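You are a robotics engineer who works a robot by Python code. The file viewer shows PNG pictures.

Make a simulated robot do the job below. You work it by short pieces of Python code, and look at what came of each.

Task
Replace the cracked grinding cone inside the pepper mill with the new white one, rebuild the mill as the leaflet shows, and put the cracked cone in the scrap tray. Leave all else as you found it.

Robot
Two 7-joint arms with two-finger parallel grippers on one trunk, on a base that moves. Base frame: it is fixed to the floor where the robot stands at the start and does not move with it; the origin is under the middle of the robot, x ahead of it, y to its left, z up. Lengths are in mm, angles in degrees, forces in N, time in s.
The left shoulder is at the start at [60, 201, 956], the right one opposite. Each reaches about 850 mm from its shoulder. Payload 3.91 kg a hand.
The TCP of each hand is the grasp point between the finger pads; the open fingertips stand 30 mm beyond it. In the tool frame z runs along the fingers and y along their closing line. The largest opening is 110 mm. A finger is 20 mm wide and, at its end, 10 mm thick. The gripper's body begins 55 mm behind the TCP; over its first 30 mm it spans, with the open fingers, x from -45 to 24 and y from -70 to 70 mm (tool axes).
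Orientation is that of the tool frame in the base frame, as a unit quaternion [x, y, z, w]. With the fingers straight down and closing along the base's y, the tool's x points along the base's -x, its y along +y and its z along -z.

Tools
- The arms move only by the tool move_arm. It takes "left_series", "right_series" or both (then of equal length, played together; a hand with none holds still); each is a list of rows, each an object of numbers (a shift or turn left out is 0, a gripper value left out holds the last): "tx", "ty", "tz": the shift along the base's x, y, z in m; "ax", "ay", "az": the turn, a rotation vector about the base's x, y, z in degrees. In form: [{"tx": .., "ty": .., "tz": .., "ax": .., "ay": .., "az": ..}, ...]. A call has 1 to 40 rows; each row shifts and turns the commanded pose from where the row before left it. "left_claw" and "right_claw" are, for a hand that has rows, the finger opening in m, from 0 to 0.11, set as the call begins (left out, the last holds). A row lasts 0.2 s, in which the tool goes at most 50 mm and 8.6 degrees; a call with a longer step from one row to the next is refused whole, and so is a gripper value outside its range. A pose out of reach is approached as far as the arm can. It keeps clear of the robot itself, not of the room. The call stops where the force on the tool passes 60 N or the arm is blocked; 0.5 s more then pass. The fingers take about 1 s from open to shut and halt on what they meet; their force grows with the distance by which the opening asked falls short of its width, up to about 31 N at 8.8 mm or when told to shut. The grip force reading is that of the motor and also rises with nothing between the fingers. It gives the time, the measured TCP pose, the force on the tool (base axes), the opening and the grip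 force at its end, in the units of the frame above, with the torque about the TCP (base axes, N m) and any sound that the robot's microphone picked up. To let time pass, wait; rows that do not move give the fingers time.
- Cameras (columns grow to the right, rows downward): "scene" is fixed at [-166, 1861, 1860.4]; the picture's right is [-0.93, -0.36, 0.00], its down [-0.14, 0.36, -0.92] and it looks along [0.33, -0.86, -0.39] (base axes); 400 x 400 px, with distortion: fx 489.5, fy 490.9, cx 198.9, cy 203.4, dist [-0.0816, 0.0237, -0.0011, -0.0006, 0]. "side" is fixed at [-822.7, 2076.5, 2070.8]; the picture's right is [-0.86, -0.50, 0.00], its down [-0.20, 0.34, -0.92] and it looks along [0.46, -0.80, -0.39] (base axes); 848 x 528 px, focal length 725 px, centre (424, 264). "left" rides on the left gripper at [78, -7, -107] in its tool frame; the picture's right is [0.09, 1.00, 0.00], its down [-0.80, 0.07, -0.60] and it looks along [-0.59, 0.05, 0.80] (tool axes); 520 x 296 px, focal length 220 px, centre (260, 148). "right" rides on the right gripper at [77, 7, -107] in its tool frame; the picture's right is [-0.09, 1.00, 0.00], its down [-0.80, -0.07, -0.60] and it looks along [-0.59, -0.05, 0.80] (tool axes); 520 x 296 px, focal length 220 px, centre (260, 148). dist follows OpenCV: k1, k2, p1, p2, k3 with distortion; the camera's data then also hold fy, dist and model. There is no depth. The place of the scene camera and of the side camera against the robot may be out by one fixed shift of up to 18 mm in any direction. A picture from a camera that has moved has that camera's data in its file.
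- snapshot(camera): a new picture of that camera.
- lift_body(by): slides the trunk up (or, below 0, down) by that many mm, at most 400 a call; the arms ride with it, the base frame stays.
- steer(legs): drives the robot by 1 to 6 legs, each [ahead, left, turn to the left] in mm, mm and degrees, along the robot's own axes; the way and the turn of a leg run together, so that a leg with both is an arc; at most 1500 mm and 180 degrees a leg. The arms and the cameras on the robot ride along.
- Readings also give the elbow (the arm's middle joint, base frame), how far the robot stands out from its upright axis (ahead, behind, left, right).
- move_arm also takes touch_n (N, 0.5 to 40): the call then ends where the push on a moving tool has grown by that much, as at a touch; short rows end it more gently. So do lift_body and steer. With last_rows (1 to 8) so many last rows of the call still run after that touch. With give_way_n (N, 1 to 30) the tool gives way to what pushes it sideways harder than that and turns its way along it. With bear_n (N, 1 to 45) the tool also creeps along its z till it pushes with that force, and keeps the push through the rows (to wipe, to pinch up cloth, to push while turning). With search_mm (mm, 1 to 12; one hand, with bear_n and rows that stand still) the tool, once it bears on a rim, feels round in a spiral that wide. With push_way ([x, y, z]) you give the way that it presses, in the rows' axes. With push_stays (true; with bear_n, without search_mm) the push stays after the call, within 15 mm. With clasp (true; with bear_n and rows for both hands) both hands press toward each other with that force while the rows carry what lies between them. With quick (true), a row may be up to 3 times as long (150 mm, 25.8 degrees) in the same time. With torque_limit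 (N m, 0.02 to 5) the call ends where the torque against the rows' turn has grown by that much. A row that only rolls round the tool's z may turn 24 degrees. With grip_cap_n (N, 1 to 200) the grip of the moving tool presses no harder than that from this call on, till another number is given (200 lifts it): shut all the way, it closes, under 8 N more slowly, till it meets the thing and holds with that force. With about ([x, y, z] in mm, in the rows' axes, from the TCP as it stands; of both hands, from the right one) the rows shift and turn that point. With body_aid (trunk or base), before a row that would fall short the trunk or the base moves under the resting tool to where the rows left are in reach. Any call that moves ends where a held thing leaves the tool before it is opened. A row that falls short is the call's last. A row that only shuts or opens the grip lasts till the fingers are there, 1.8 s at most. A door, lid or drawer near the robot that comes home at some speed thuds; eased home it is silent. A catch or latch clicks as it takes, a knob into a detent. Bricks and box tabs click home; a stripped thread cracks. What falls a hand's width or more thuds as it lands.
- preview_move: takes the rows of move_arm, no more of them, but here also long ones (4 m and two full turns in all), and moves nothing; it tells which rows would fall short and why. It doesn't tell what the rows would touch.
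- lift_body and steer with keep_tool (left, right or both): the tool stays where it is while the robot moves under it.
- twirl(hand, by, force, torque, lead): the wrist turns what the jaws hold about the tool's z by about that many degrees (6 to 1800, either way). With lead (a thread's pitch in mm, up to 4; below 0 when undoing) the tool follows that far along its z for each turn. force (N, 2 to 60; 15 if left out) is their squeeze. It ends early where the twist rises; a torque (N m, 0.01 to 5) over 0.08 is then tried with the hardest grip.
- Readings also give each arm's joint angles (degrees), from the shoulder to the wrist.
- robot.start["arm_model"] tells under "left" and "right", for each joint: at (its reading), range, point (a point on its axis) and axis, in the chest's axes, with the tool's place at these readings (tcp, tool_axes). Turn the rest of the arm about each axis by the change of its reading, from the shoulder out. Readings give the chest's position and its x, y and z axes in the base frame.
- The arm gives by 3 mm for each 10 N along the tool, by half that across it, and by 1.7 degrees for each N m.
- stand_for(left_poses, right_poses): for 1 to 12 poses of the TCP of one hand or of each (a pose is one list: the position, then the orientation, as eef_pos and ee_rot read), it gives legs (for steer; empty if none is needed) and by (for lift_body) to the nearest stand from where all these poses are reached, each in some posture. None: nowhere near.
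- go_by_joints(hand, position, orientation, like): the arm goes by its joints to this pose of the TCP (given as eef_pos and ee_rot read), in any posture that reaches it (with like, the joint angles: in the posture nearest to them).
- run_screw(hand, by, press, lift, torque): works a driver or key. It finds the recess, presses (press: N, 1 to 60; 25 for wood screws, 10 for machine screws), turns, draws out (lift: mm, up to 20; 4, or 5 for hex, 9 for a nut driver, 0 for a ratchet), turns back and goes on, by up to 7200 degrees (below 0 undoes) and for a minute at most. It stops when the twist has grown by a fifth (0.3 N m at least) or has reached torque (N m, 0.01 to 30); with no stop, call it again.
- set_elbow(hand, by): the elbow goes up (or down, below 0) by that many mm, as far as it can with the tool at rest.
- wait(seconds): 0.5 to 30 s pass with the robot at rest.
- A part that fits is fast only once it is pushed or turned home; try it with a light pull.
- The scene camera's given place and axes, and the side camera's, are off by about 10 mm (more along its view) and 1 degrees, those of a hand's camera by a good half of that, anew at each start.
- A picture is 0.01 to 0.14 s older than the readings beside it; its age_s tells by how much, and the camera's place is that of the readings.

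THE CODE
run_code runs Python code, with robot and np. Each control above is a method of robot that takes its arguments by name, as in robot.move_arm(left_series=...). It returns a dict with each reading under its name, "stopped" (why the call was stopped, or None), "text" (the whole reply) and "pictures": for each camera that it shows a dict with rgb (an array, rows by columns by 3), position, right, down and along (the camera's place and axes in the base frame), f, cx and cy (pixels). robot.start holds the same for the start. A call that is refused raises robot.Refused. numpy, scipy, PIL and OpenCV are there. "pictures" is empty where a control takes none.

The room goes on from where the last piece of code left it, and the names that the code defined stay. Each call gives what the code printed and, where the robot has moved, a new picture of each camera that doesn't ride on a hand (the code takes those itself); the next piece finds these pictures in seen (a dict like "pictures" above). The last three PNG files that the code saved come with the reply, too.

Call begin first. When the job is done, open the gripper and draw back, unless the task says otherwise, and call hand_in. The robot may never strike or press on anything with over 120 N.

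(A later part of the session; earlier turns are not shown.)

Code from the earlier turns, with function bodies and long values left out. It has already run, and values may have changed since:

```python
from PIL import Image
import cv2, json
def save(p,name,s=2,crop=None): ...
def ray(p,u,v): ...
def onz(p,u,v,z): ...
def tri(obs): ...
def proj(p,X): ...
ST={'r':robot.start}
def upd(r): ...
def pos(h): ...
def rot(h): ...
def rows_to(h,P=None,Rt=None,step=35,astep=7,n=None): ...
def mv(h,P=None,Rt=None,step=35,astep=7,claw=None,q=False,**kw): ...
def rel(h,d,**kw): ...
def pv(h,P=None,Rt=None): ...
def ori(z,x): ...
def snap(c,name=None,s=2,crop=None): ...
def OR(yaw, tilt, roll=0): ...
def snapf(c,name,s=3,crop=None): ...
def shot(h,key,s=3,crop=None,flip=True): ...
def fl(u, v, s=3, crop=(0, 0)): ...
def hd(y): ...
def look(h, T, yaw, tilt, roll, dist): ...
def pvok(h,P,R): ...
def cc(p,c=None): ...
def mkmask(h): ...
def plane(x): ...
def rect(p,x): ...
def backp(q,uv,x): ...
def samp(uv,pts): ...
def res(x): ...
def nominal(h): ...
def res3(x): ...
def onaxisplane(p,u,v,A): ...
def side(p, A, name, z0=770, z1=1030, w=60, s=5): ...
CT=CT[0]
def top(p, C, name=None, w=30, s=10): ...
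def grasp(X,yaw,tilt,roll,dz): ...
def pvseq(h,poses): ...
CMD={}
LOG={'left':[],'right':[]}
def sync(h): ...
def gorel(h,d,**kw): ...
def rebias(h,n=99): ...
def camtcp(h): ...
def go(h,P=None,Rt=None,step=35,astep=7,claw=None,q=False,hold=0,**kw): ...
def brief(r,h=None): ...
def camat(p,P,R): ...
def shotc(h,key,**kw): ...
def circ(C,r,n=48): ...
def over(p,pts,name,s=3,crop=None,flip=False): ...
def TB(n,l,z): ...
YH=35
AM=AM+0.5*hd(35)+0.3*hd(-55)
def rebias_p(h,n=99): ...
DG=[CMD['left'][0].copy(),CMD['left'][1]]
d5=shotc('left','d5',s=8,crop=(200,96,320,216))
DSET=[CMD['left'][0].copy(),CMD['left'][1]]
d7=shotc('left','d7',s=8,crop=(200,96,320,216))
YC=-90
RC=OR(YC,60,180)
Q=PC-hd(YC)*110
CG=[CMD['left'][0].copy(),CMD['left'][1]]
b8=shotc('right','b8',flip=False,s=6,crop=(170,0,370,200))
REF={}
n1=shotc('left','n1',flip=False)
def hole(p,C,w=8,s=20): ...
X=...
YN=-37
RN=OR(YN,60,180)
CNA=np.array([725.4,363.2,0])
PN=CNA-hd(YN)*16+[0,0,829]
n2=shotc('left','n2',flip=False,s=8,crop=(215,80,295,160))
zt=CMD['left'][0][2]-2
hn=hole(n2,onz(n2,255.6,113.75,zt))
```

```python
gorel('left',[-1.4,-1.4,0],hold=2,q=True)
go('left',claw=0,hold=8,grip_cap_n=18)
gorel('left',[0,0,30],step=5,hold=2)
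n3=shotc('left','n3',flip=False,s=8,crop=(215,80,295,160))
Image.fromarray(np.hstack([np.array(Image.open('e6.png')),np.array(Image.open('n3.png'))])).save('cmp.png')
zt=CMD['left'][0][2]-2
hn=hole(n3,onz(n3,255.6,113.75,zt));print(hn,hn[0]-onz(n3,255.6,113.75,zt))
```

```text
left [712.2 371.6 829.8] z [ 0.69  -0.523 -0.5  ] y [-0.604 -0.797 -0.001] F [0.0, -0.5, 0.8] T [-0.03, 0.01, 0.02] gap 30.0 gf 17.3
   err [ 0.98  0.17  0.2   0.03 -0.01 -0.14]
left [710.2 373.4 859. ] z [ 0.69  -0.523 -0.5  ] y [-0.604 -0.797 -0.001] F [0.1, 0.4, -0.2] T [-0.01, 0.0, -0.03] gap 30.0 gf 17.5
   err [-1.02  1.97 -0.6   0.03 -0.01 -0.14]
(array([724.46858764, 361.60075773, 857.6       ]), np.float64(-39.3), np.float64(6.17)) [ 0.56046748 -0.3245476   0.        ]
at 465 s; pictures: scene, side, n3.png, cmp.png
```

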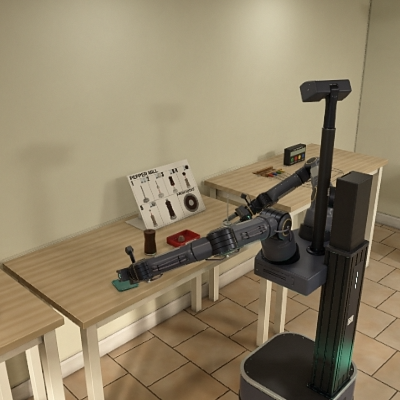

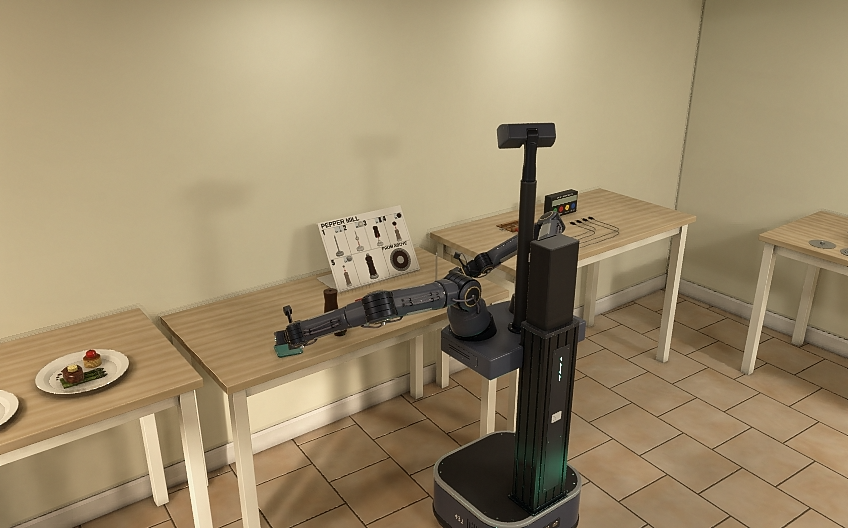

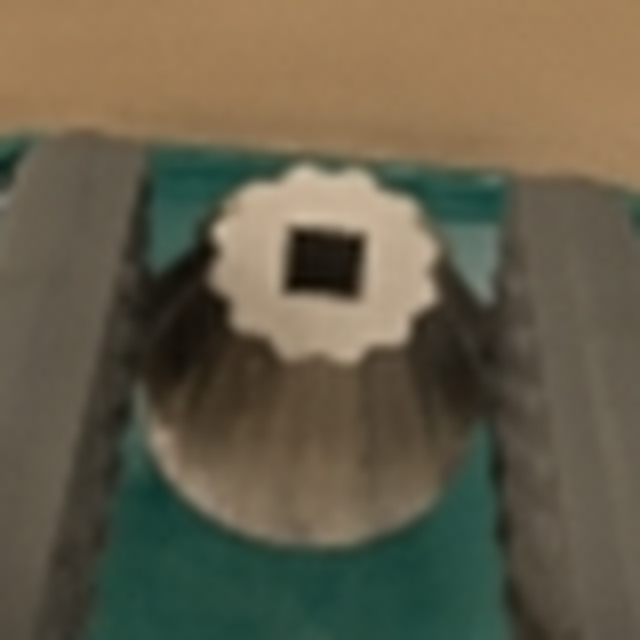

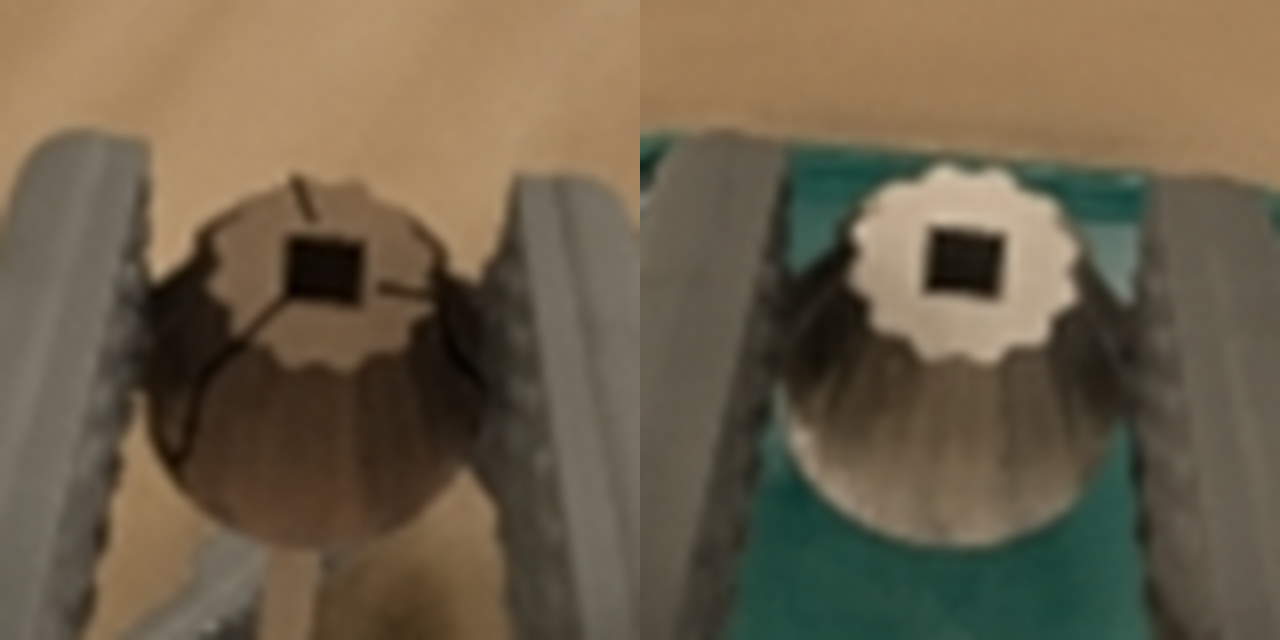

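```python
gorel('left',[0,0,150],q=True)
go('left',[600,-30,1035],OR(-55,60,180),step=25,q=True)
go('left',[CG[0][0],CG[0][1]+60,1035],OR(-85,60,180),step=25,q=True)
LOG['left']=[]
for dy,z in [(40,1032),(20,1030),(10,1028),(0,1025)]: go('left',[CG[0][0],CG[0][1]+dy,z],RC,step=10,q=True,hold=1)
print(np.round(LOG['left'],2),ST['r']['left_joint angles'])
n4=shotc('left','n4',flip=False)
def blend(a,b,name,s=3,crop=(100,0,420,180)):
    ga,gb=[cv2.cvtColor(x['rgb'],cv2.COLOR_RGB2GRAY).astype(np.float32) for x in (a,b)]
    gb=gb*np.median(ga[:150])/np.median(gb[:150])
    save(np.stack([ga,gb,gb],-1).clip(0,255).astype(np.uint8),name,s,crop)
blend(REF[1025],n4,'cmp.png',5)
def shift(a,b,box):
    ga,gb=[cv2.cvtColor(x['rgb'],cv2.COLOR_RGB2GRAY).astype(np.float32) for x in (a,b)]
    u0,v0,u1,v1=box;k=8
    ga,gb=[cv2.resize(g,None,fx=4,fy=4,interpolation=cv2.INTER_CUBIC) for g in (ga,gb)]
    c=cv2.matchTemplate(gb[(v0-k)*4:(v1+k)*4,(u0-k)*4:(u1+k)*4],ga[v0*4:v1*4,u0*4:u1*4],cv2.TM_CCOEFF_NORMED)
    i,j=np.unravel_index(c.argmax(),c.shape);return j/4-k,i/4-k,round(float(c.max()),3)
```

```text
[[-1.28  0.16 -1.4   0.13  0.08  0.14]
 [ 0.72 -0.54 -0.2   0.2   0.09  0.32]
 [-0.48 -1.04 -0.4   0.2   0.15  0.1 ]
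 [ 0.72 -2.14 -0.7   0.2   0.01  0.18]] [14.2, 44.1, 41.7, 101.9, 12.6, 12.6, 107.8]
at 478 s; pictures: scene, side, n4.png, cmp.png
```

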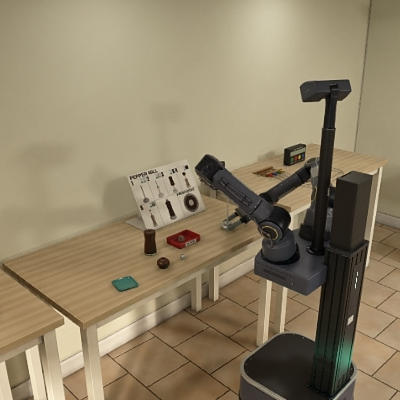

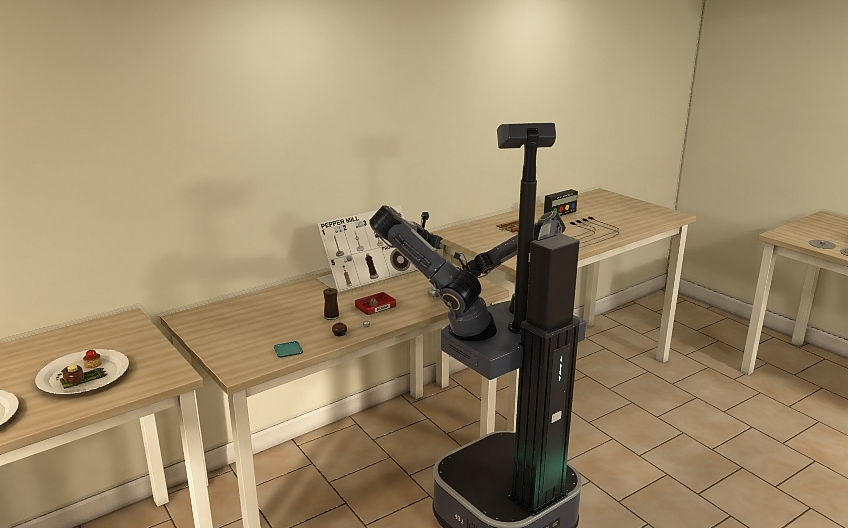

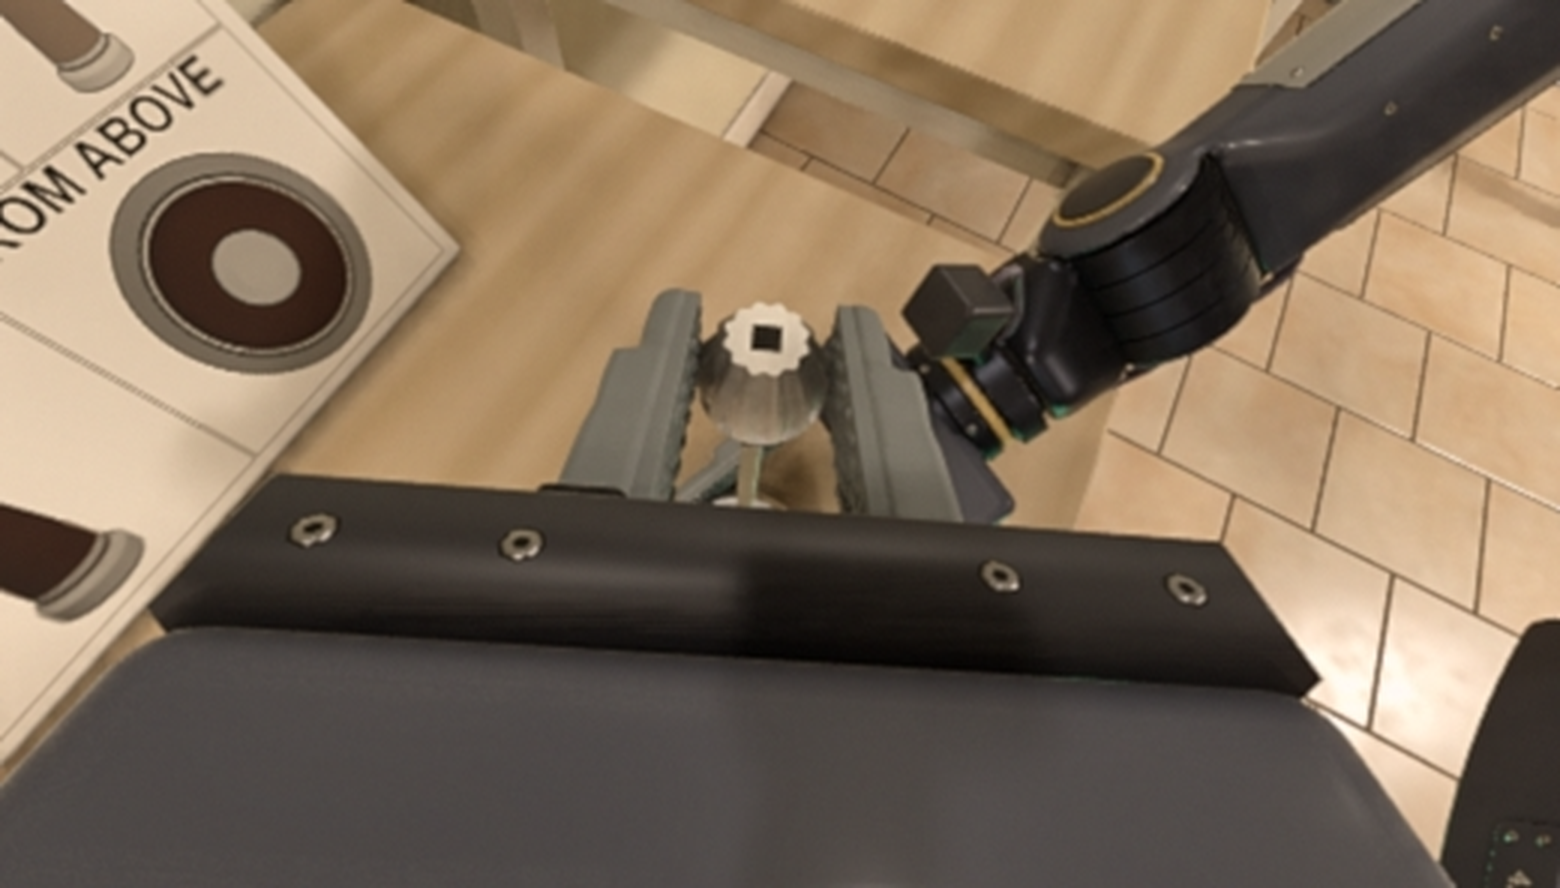

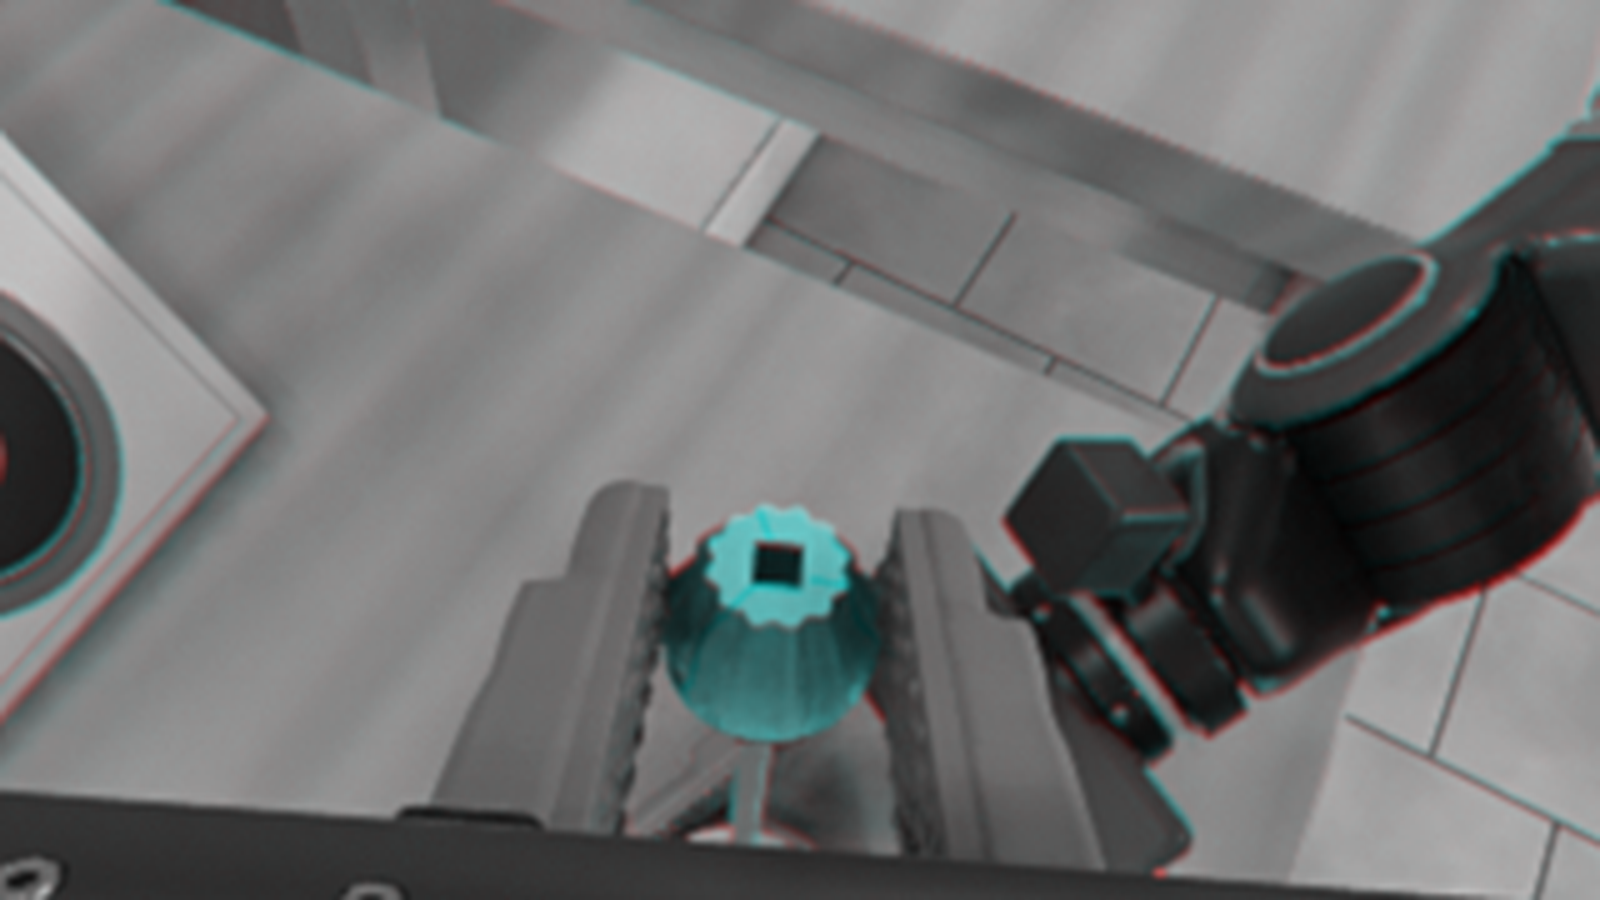

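```python
print('cam cube',shift(REF[1025],n4,(298,85,340,122)),'leaflet',shift(REF[1025],n4,(40,50,125,125)),'floor',shift(REF[1025],n4,(255,35,335,62)))
gorel('left',[0,1.1,0],q=True)
XY=CMD['left'][0][:2].copy()
go('left',[*XY,1012],step=3,q=True)
r=go('left',[*XY,1000],step=0.7,touch_n=2.5,hold=2)
if not r['stopped']:
    r=go('left',[*XY,985],step=0.7,touch_n=2.5,hold=2)
n5=shotc('left','n5',flip=False,s=8,crop=(215,80,295,160))
```

```text
cam cube (np.float64(-0.25), np.float64(1.0), 0.99) leaflet (np.float64(-1.5), np.float64(-1.0), 0.993) floor (np.float64(0.5), np.float64(-0.25), 0.989)
left [ 508.9 -304.4  999.6] z [ 0.    -0.864 -0.503] y [-1.    -0.002  0.003] F [0.1, -0.5, -0.6] T [0.01, -0.02, 0.0] gap 30.0 gf 17.2
   err [ 0.52 -0.94 -0.4   0.2   0.15  0.1 ]
left [ 507.9 -304.3  982.5] z [ 0.003 -0.864 -0.503] y [-1.    -0.003  0.   ] F [1.7, -0.1, -0.6] T [-0.02, -0.03, 0.01] gap 30.0 gf 17.5
   err [-0.48 -0.84 -2.5   0.2   0.01  0.18]
at 489 s; pictures: scene, side, n5.png
```

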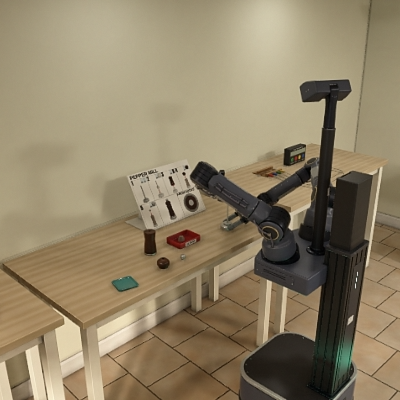

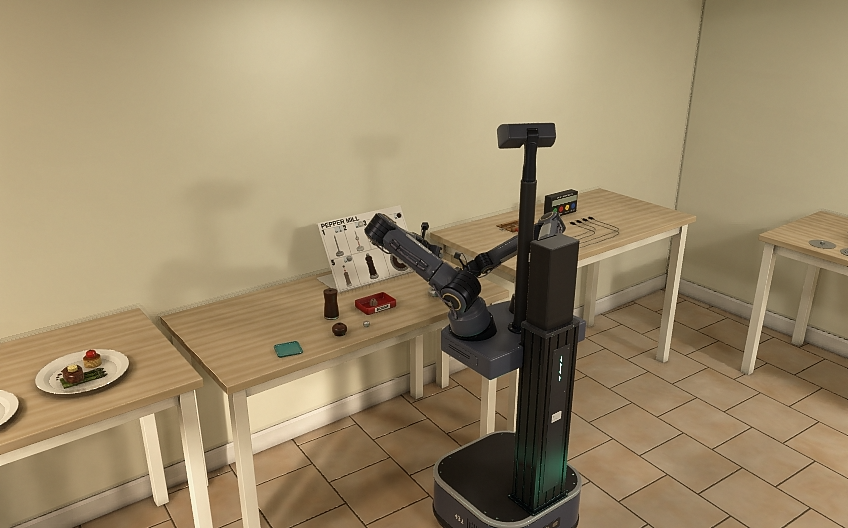

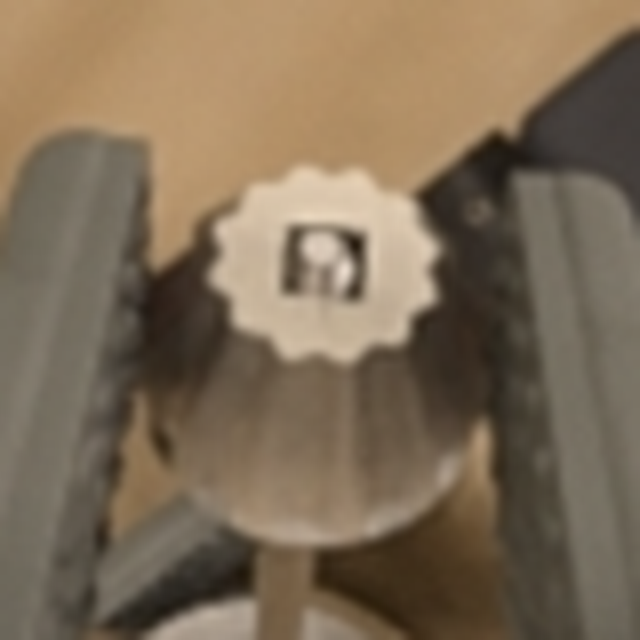

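```python
XY=XY+[0.4,0]
go('left',[*XY,984],q=True)
for z in (950,900,862):
    r=go('left',[*XY,z],step=2.5,touch_n=5,hold=3)
    if r['stopped']: break
if not r['stopped']:
    r=go('left',[*XY,848],step=0.7,touch_n=3.5)
n6=shotc('left','n6',flip=False,s=8,crop=(195,60,315,180))
b9=shotc('right','b9',flip=False,s=6,crop=(170,40,370,200))
```

```text
left [ 509.5 -304.3  950. ] z [ 0.003 -0.864 -0.503] y [-1.    -0.003  0.   ] F [0.6, 0.3, -1.2] T [0.01, -0.03, 0.0] gap 30.0 gf 17.1
   err [ 0.72 -0.84  0.    0.2   0.01  0.18]
left [ 509.3 -303.5  898. ] z [ 0.003 -0.864 -0.503] y [-1.    -0.003  0.   ] F [1.2, 0.8, -0.4] T [-0.02, 0.03, -0.01] gap 30.0 gf 17.2
   err [ 0.52 -0.04 -2.    0.2   0.01  0.18]
left [ 509.2 -303.7  860.6] z [ 0.003 -0.864 -0.503] y [-1.    -0.003  0.   ] F [0.3, -0.1, -0.5] T [0.04, -0.02, 0.02] gap 30.0 gf 17.2
   err [ 0.42 -0.24 -1.4   0.2   0.01  0.18]
left [ 508.8 -304.4  855.3] z [-0.001 -0.866 -0.5  ] y [-1.    -0.001  0.002] F [-0.7, -0.5, -0.3] T [-0.02, 0.02, -0.01] gap 30.0 gf 17.4
  > stopped in row 11 (left hand): the force on the tool changed by as much as was asked; the commanded pose now lies on the row's line, as far along as the tool got
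at 505 s; pictures: scene, side, n6.png, b9.png
```

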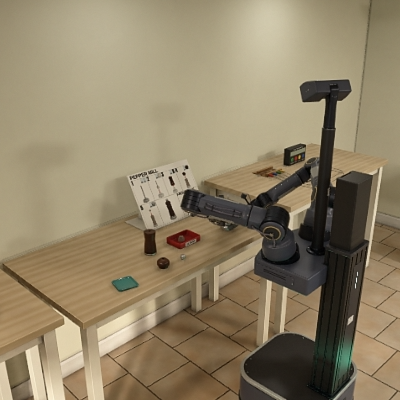

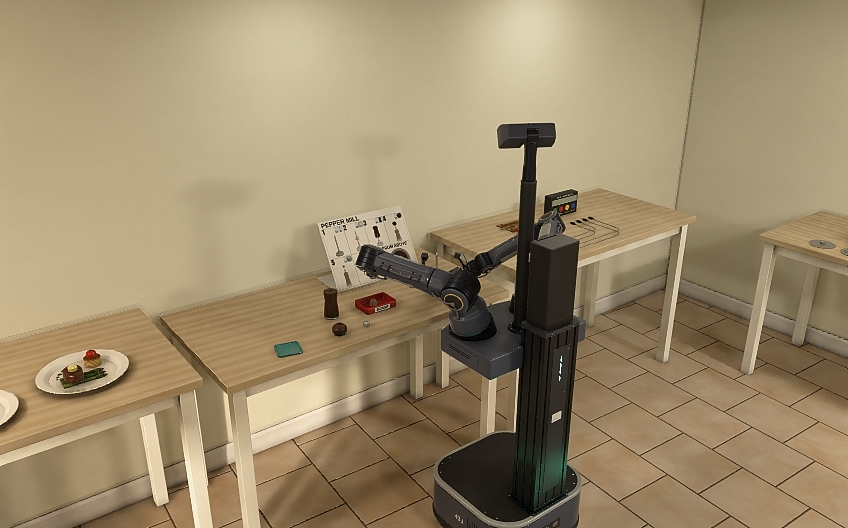

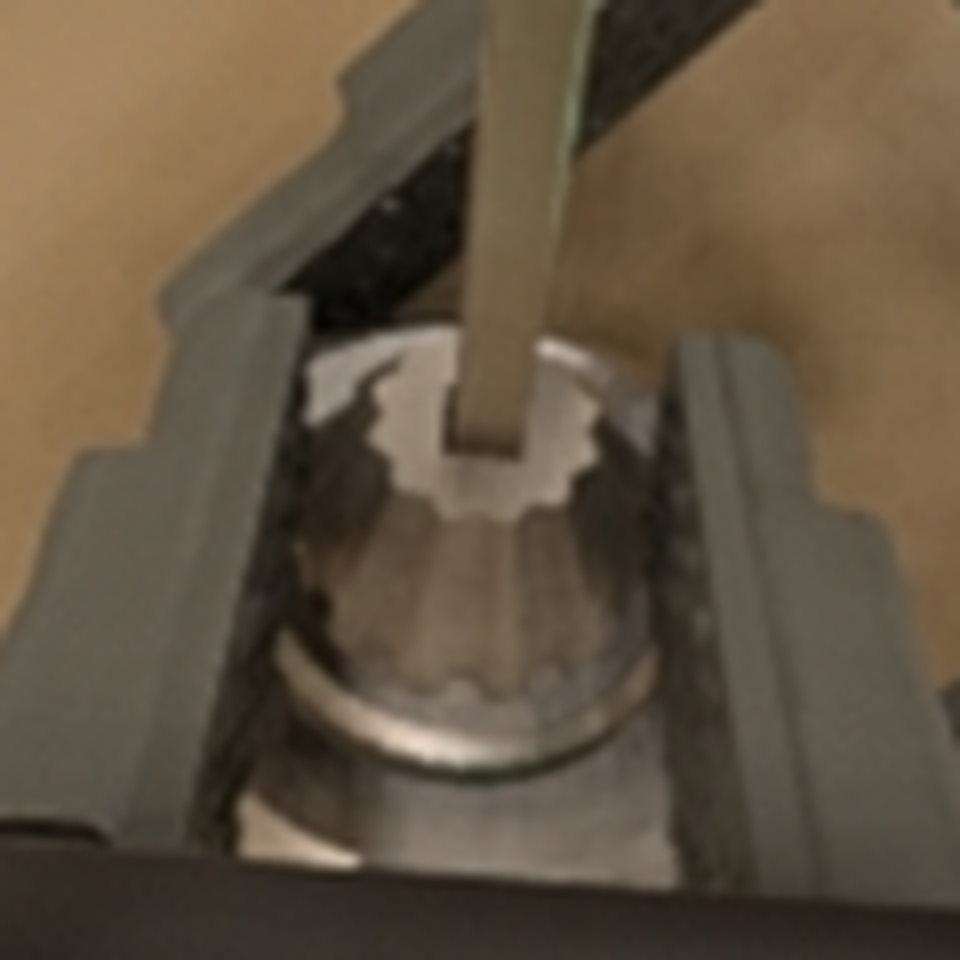

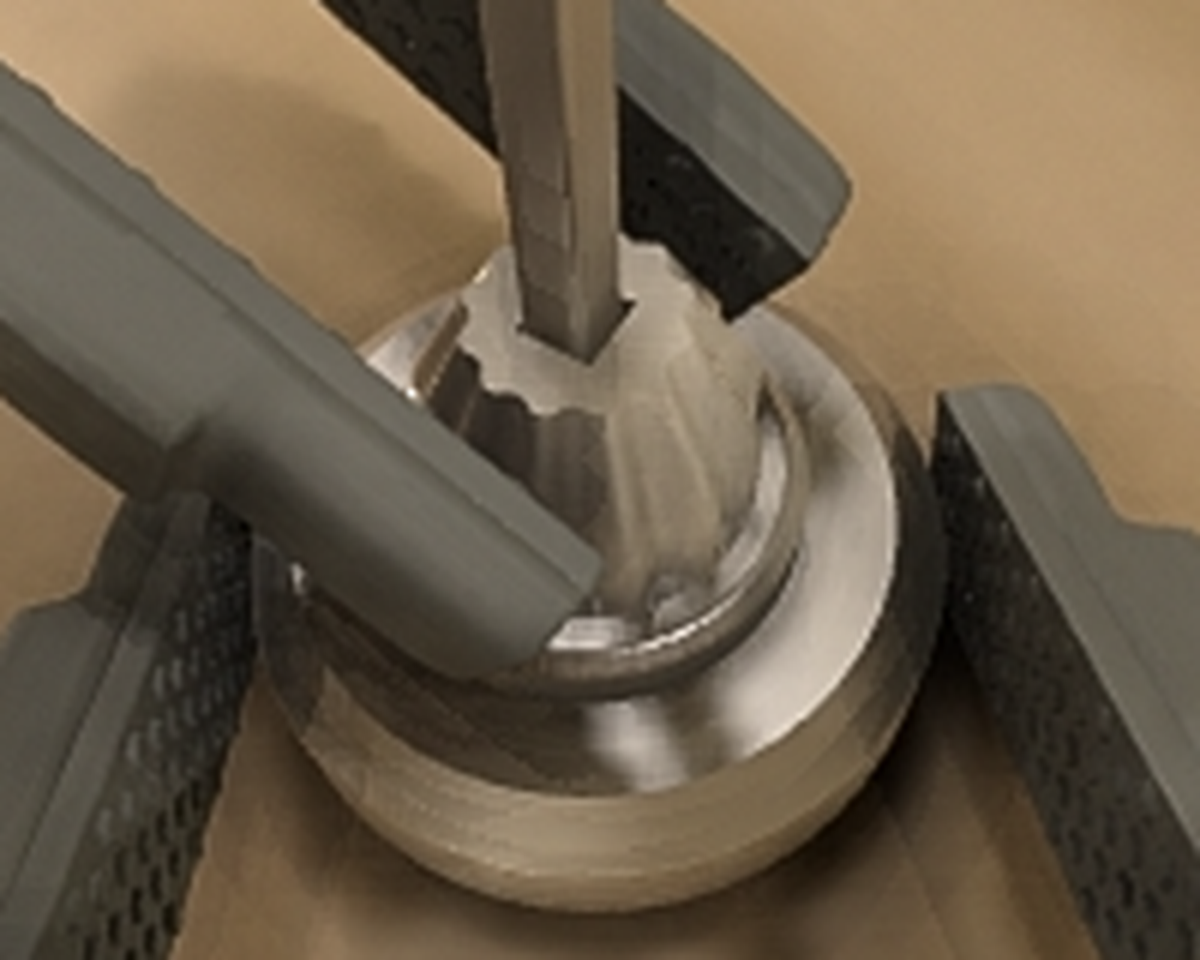

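```python
go('left',claw=52,hold=5,q=True)
gorel('left',[0,15,12],step=5,q=True)
gorel('left',[0,70,30],step=15,q=True)
b10=shotc('right','b10',flip=False,s=6,crop=(170,40,370,200))
go('left',Q+[0,10,190],RC,q=True)
go('left',Q+[0,20,200],OR(YC,60,-120),q=True)
go('left',Q+[0,40,220],OR(YC,45,-60),q=True)
go('left',Q+[30,100,240],OR(-60,15,0),q=True,claw=85)
go('left',DSET[0]+[0,0,130],OR(0,0),q=True)
LOG['left']=LOG['left'][-1:]
for z,y in [(110,20),(90,30),(75,40),(60,33),(45,35)]: go('left',DSET[0]+[0,0,z],OR(y,0),q=True)
print(np.round(LOG['left'],2),ST['r']['left_joint angles']); rebias('left')
go('left',DSET[0],OR(YH,0),step=8,hold=2)
d8=shotc('left','d8',s=8,crop=(200,96,320,216))
blend(d7,d8,'cmp.png',8,(200,80,320,200))
print(shift(d7,d8,(212,85,300,160)))
```

```text
[[ 0.6  -1.29 -1.8  -0.23  0.23  0.23]
 [-0.2  -0.79 -2.6   0.32  0.17 -0.08]
 [-0.    0.11  0.    0.27  0.31 -0.2 ]
 [ 0.6   0.11  0.7   0.11  0.04  0.24]
 [ 0.8  -0.69 -1.1   0.08  0.14 -0.12]
 [ 1.   -0.69  0.5   0.04  0.25  0.02]] [31.0, 53.9, 43.3, 50.9, -53.9, 85.9, 60.2]
bias [ 0.47 -0.54 -0.72  0.1   0.19  0.02] sd [0.43 0.5  1.22 0.18 0.09 0.17] 6
left [751.   69.4 920.6] z [ 0.005 -0.003 -1.   ] y [-0.574  0.819 -0.005] F [0.1, -0.3, 0.0] T [0.02, 0.0, 0.01] gap 85.2 gf 0.2
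   err [-1.7  -0.19 -0.2  -0.15 -0.29  0.02]
(np.float64(1.0), np.float64(2.5), 0.997)
at 525 s; pictures: scene, side, b10.png, d8.png, cmp.png
```

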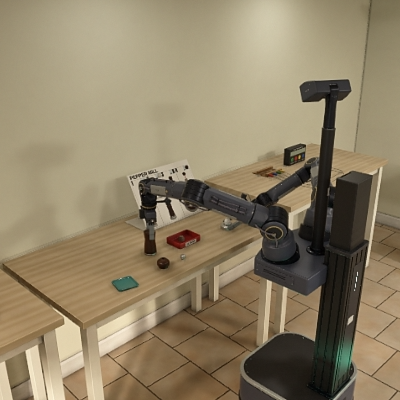

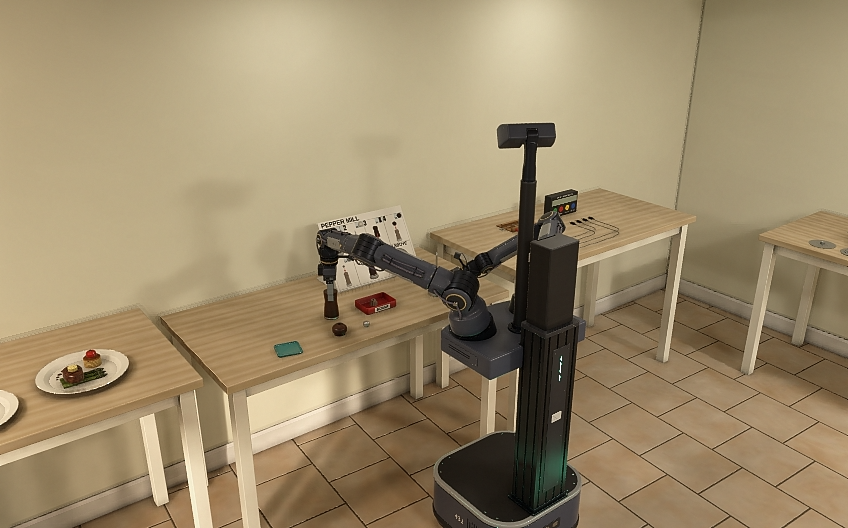

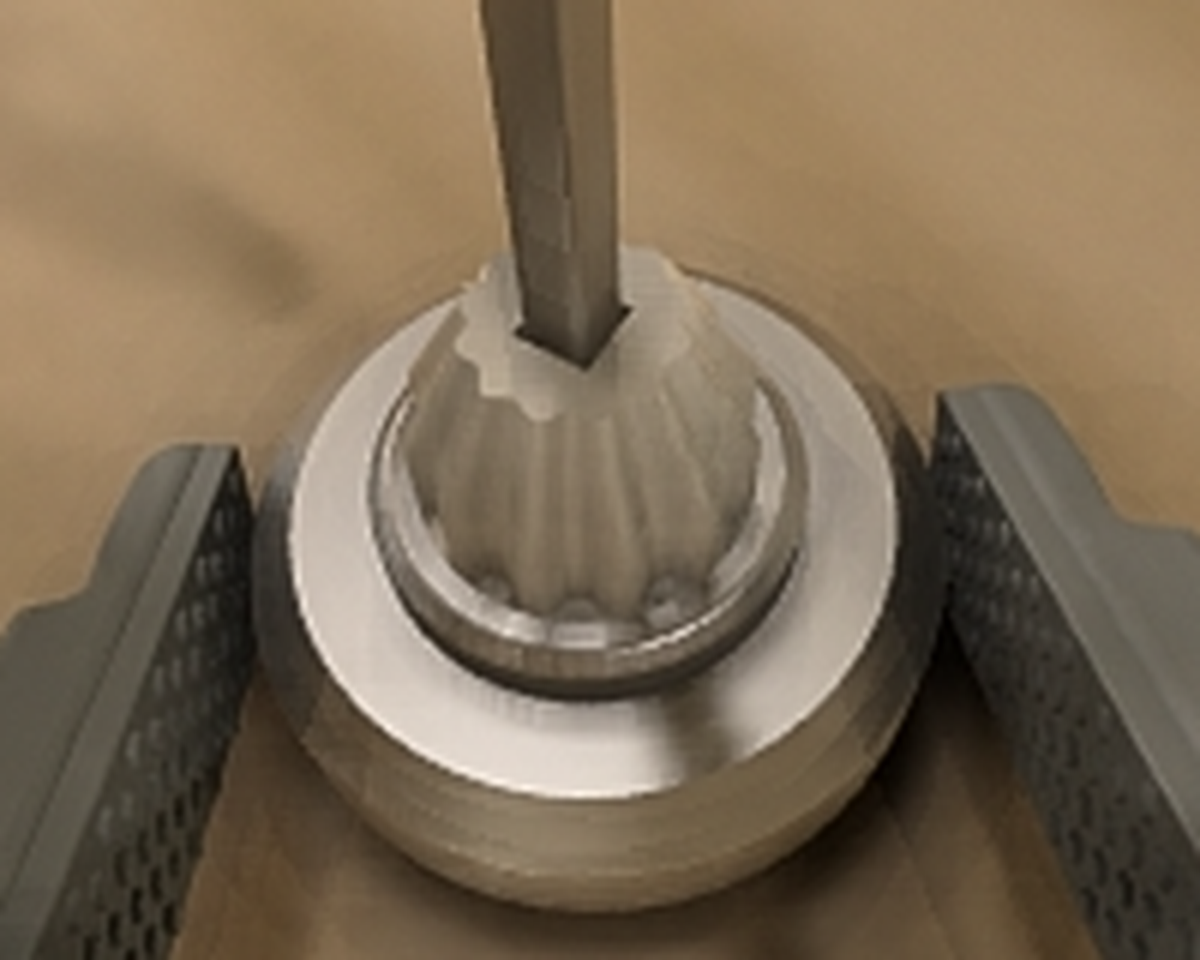

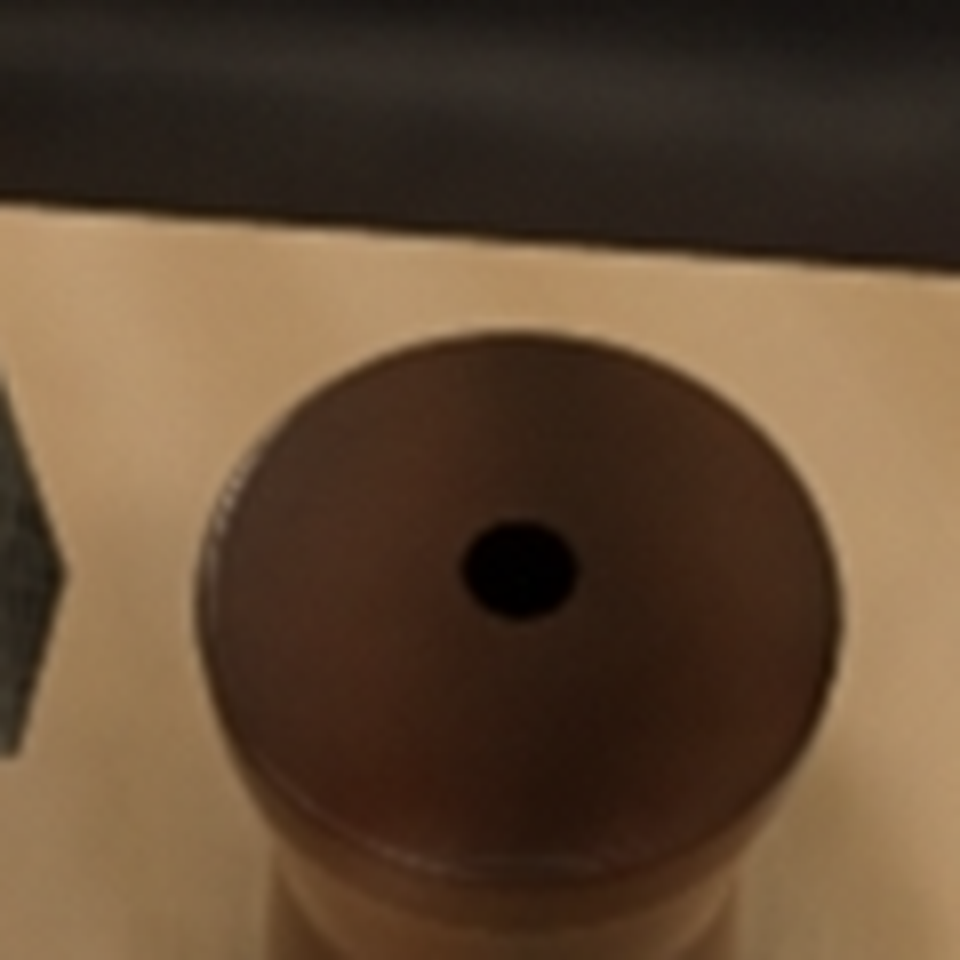

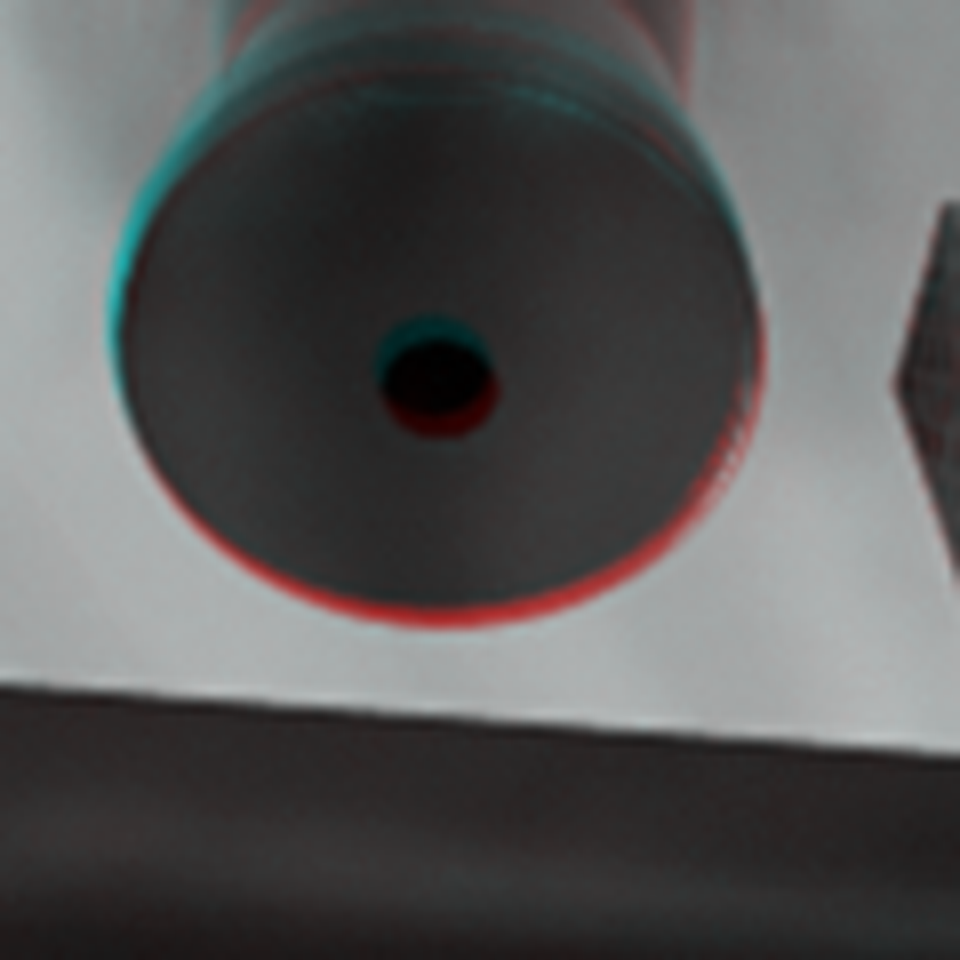

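```python
def pixcorr(p,ref_uv,now_uv,z): return onz(p,*now_uv,z)-onz(p,*ref_uv,z)
dd=pixcorr(d8,fl(524,582,8,(200,96)),fl(520,569,8,(200,96)),CMD['left'][0][2]-9);print(dd)
gorel('left',dd,hold=2,q=True)
go('left',claw=0,hold=7,grip_cap_n=30)
gorel('left',[0,0,20],step=5,q=True)
gorel('left',[0,0,110],step=25,q=True)
go('left',TB(592,50,1132),step=25,q=True)
LOG['left']=[]
go('left',[*DG[0][:2],1132],step=20,q=True)
go('left',[*DG[0][:2],1122],step=5,hold=3)
d9=shotc('left','d9',s=3)
blend(d5,d9,'cmp.png',4,(70,0,450,190))
print('body',shift(d5,d9,(215,90,298,155)),'leaflet',shift(d5,d9,(20,90,130,150)),ST['r']['left_joint angles'])
```

```text
[0.74453717 1.04252774 0.        ]
left [751.6  70.3 921.8] z [ 0.003 -0.001 -1.   ] y [-0.572  0.82  -0.003] F [-0.6, -0.5, 0.8] T [-0.04, -0.02, -0.03] gap 53.2 gf 31.1
   err [-1.84 -0.33  1.   -0.07 -0.14 -0.09]
left [ 508.2 -325.1 1121. ] z [ 0.002  0.001 -1.   ] y [-0.572  0.82  -0.001] F [0.7, 0.1, -2.1] T [0.01, 0.02, 0.02] gap 53.2 gf 30.9
   err [-1.07 -2.13 -1.    0.03 -0.11 -0.09]
body (np.float64(0.25), np.float64(-1.0), 0.986) leaflet (np.float64(1.5), np.float64(1.5), 0.994) [-22.2, 58.6, 43.7, 43.1, -49.4, 102.9, 106.4]
at 537 s; pictures: scene, side, d9.png, cmp.png
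```

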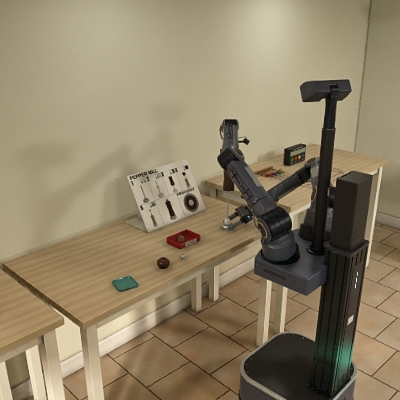

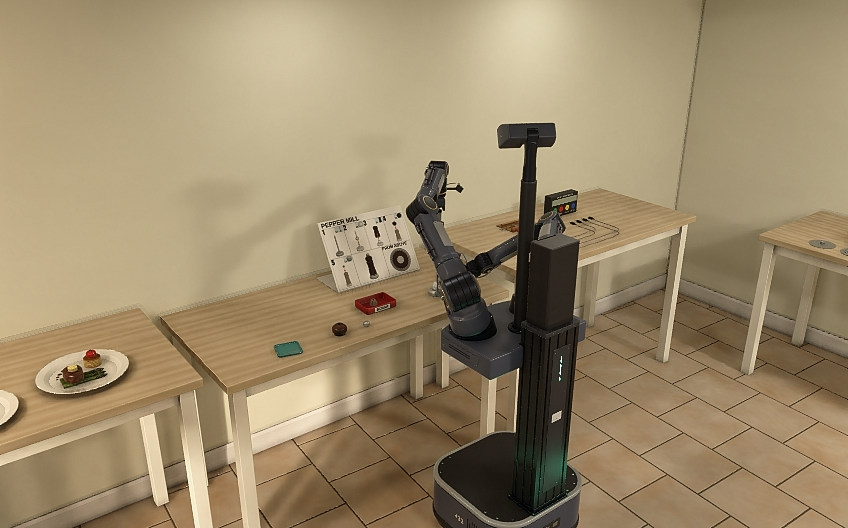

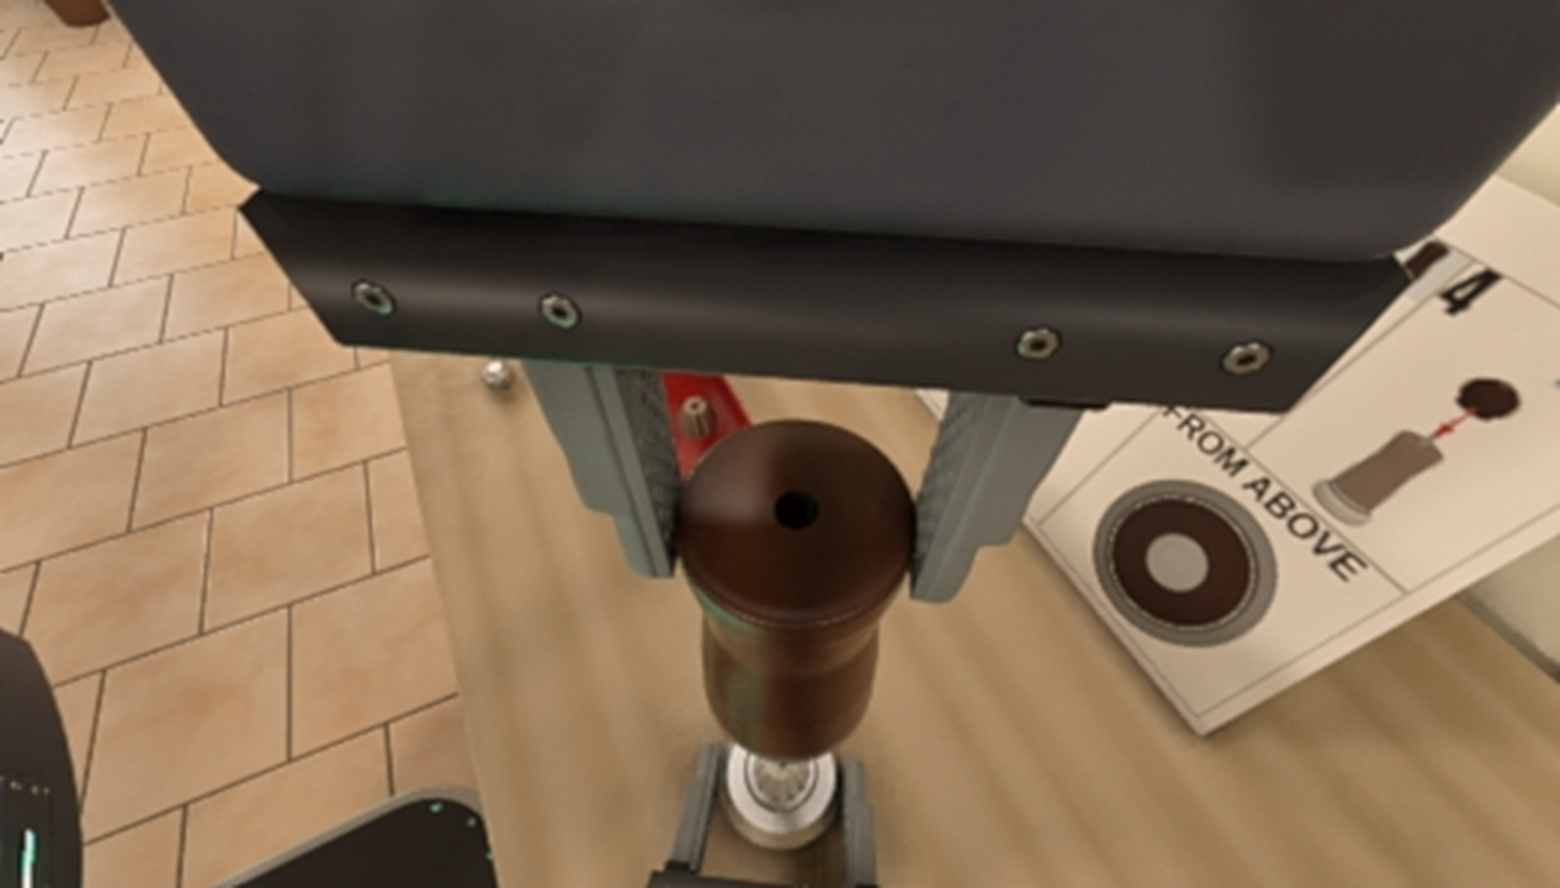

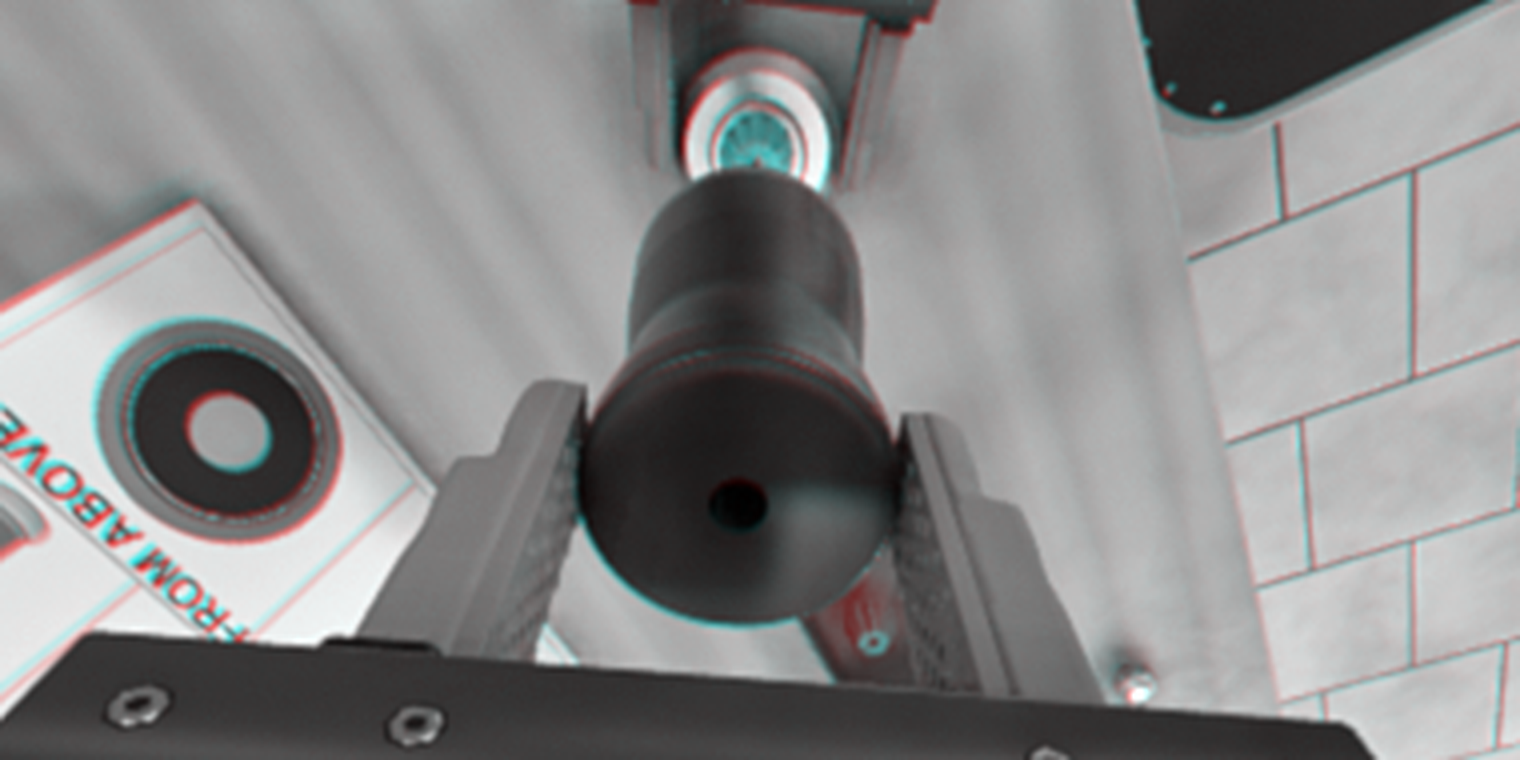

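```python
s1=shift(d5,d9,(228,9,296,40)); print(s1, shift(d5,d9,(380,40,470,120)))
gorel('left',[1.0,2.4,0],hold=3,q=True)
d10=shotc('left','d9',s=1)
print(shift(d5,d10,(228,9,296,40)),shift(d5,d10,(20,90,130,150)),shift(d5,d10,(380,40,470,120)))
XY=CMD['left'][0][:2].copy()
for z,st in ((1106,3),(1090,1),(1060,2),(1030,2),(1000,2),(980,1.5)):
    r=go('left',[*XY,z],step=st,touch_n=3.5,hold=2)
    if r['stopped']: break
d11=shotc('left','d11',s=8,crop=(200,96,320,216))
b11=shotc('right','b11',flip=False,s=2)
```

```text
(np.float64(0.75), np.float64(1.25), 0.894) (np.float64(1.0), np.float64(-1.0), 0.982)
(np.float64(-0.75), np.float64(-0.75), 0.879) (np.float64(-0.75), np.float64(0.25), 0.998) (np.float64(0.75), np.float64(-1.5), 0.966)
left [ 508.7 -321.3 1106.7] z [ 0.002  0.001 -1.   ] y [-0.572  0.82  -0.001] F [0.3, -0.2, -1.8] T [0.01, 0.02, 0.05] gap 53.2 gf 30.8
   err [-1.57 -0.73  0.7   0.03 -0.11 -0.09]
left [ 510.3 -321.3 1087.8] z [ 0.002  0.001 -1.   ] y [-0.572  0.82  -0.001] F [-0.3, 0.3, -1.7] T [0.01, -0.01, -0.03] gap 53.2 gf 30.7
   err [ 0.03 -0.73 -2.2   0.03 -0.11 -0.09]
left [ 509.4 -320.3 1059.2] z [ 0.002  0.001 -1.   ] y [-0.572  0.82  -0.001] F [0.3, 0.4, -2.1] T [-0.01, -0.01, 0.02] gap 53.2 gf 30.7
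   err [-0.87  0.27 -0.8   0.03 -0.11 -0.09]
left [ 509.5 -322.1 1030.7] z [ 0.002  0.001 -1.   ] y [-0.572  0.82  -0.001] F [-0.1, -0.1, -1.4] T [0.0, 0.0, -0.03] gap 53.2 gf 31.4
   err [-0.77 -1.53  0.7   0.03 -0.11 -0.09]
left [ 507.9 -321.8  999. ] z [ 0.003 -0.001 -1.   ] y [-0.572  0.82  -0.003] F [-0.4, -1.1, -2.7] T [-0.04, -0.01, -0.04] gap 53.2 gf 30.5
   err [-2.37 -1.23 -1.   -0.07 -0.14 -0.09]
left [ 509.7 -321.4  980.4] z [ 0.002  0.001 -1.   ] y [-0.572  0.82  -0.001] F [-0.1, -0.2, -1.3] T [-0.03, 0.0, -0.03] gap 53.2 gf 31.1
   err [-0.57 -0.83  0.4   0.03 -0.11 -0.09]
at 558 s; pictures: scene, side, d9.png, d11.png, b11.png
```

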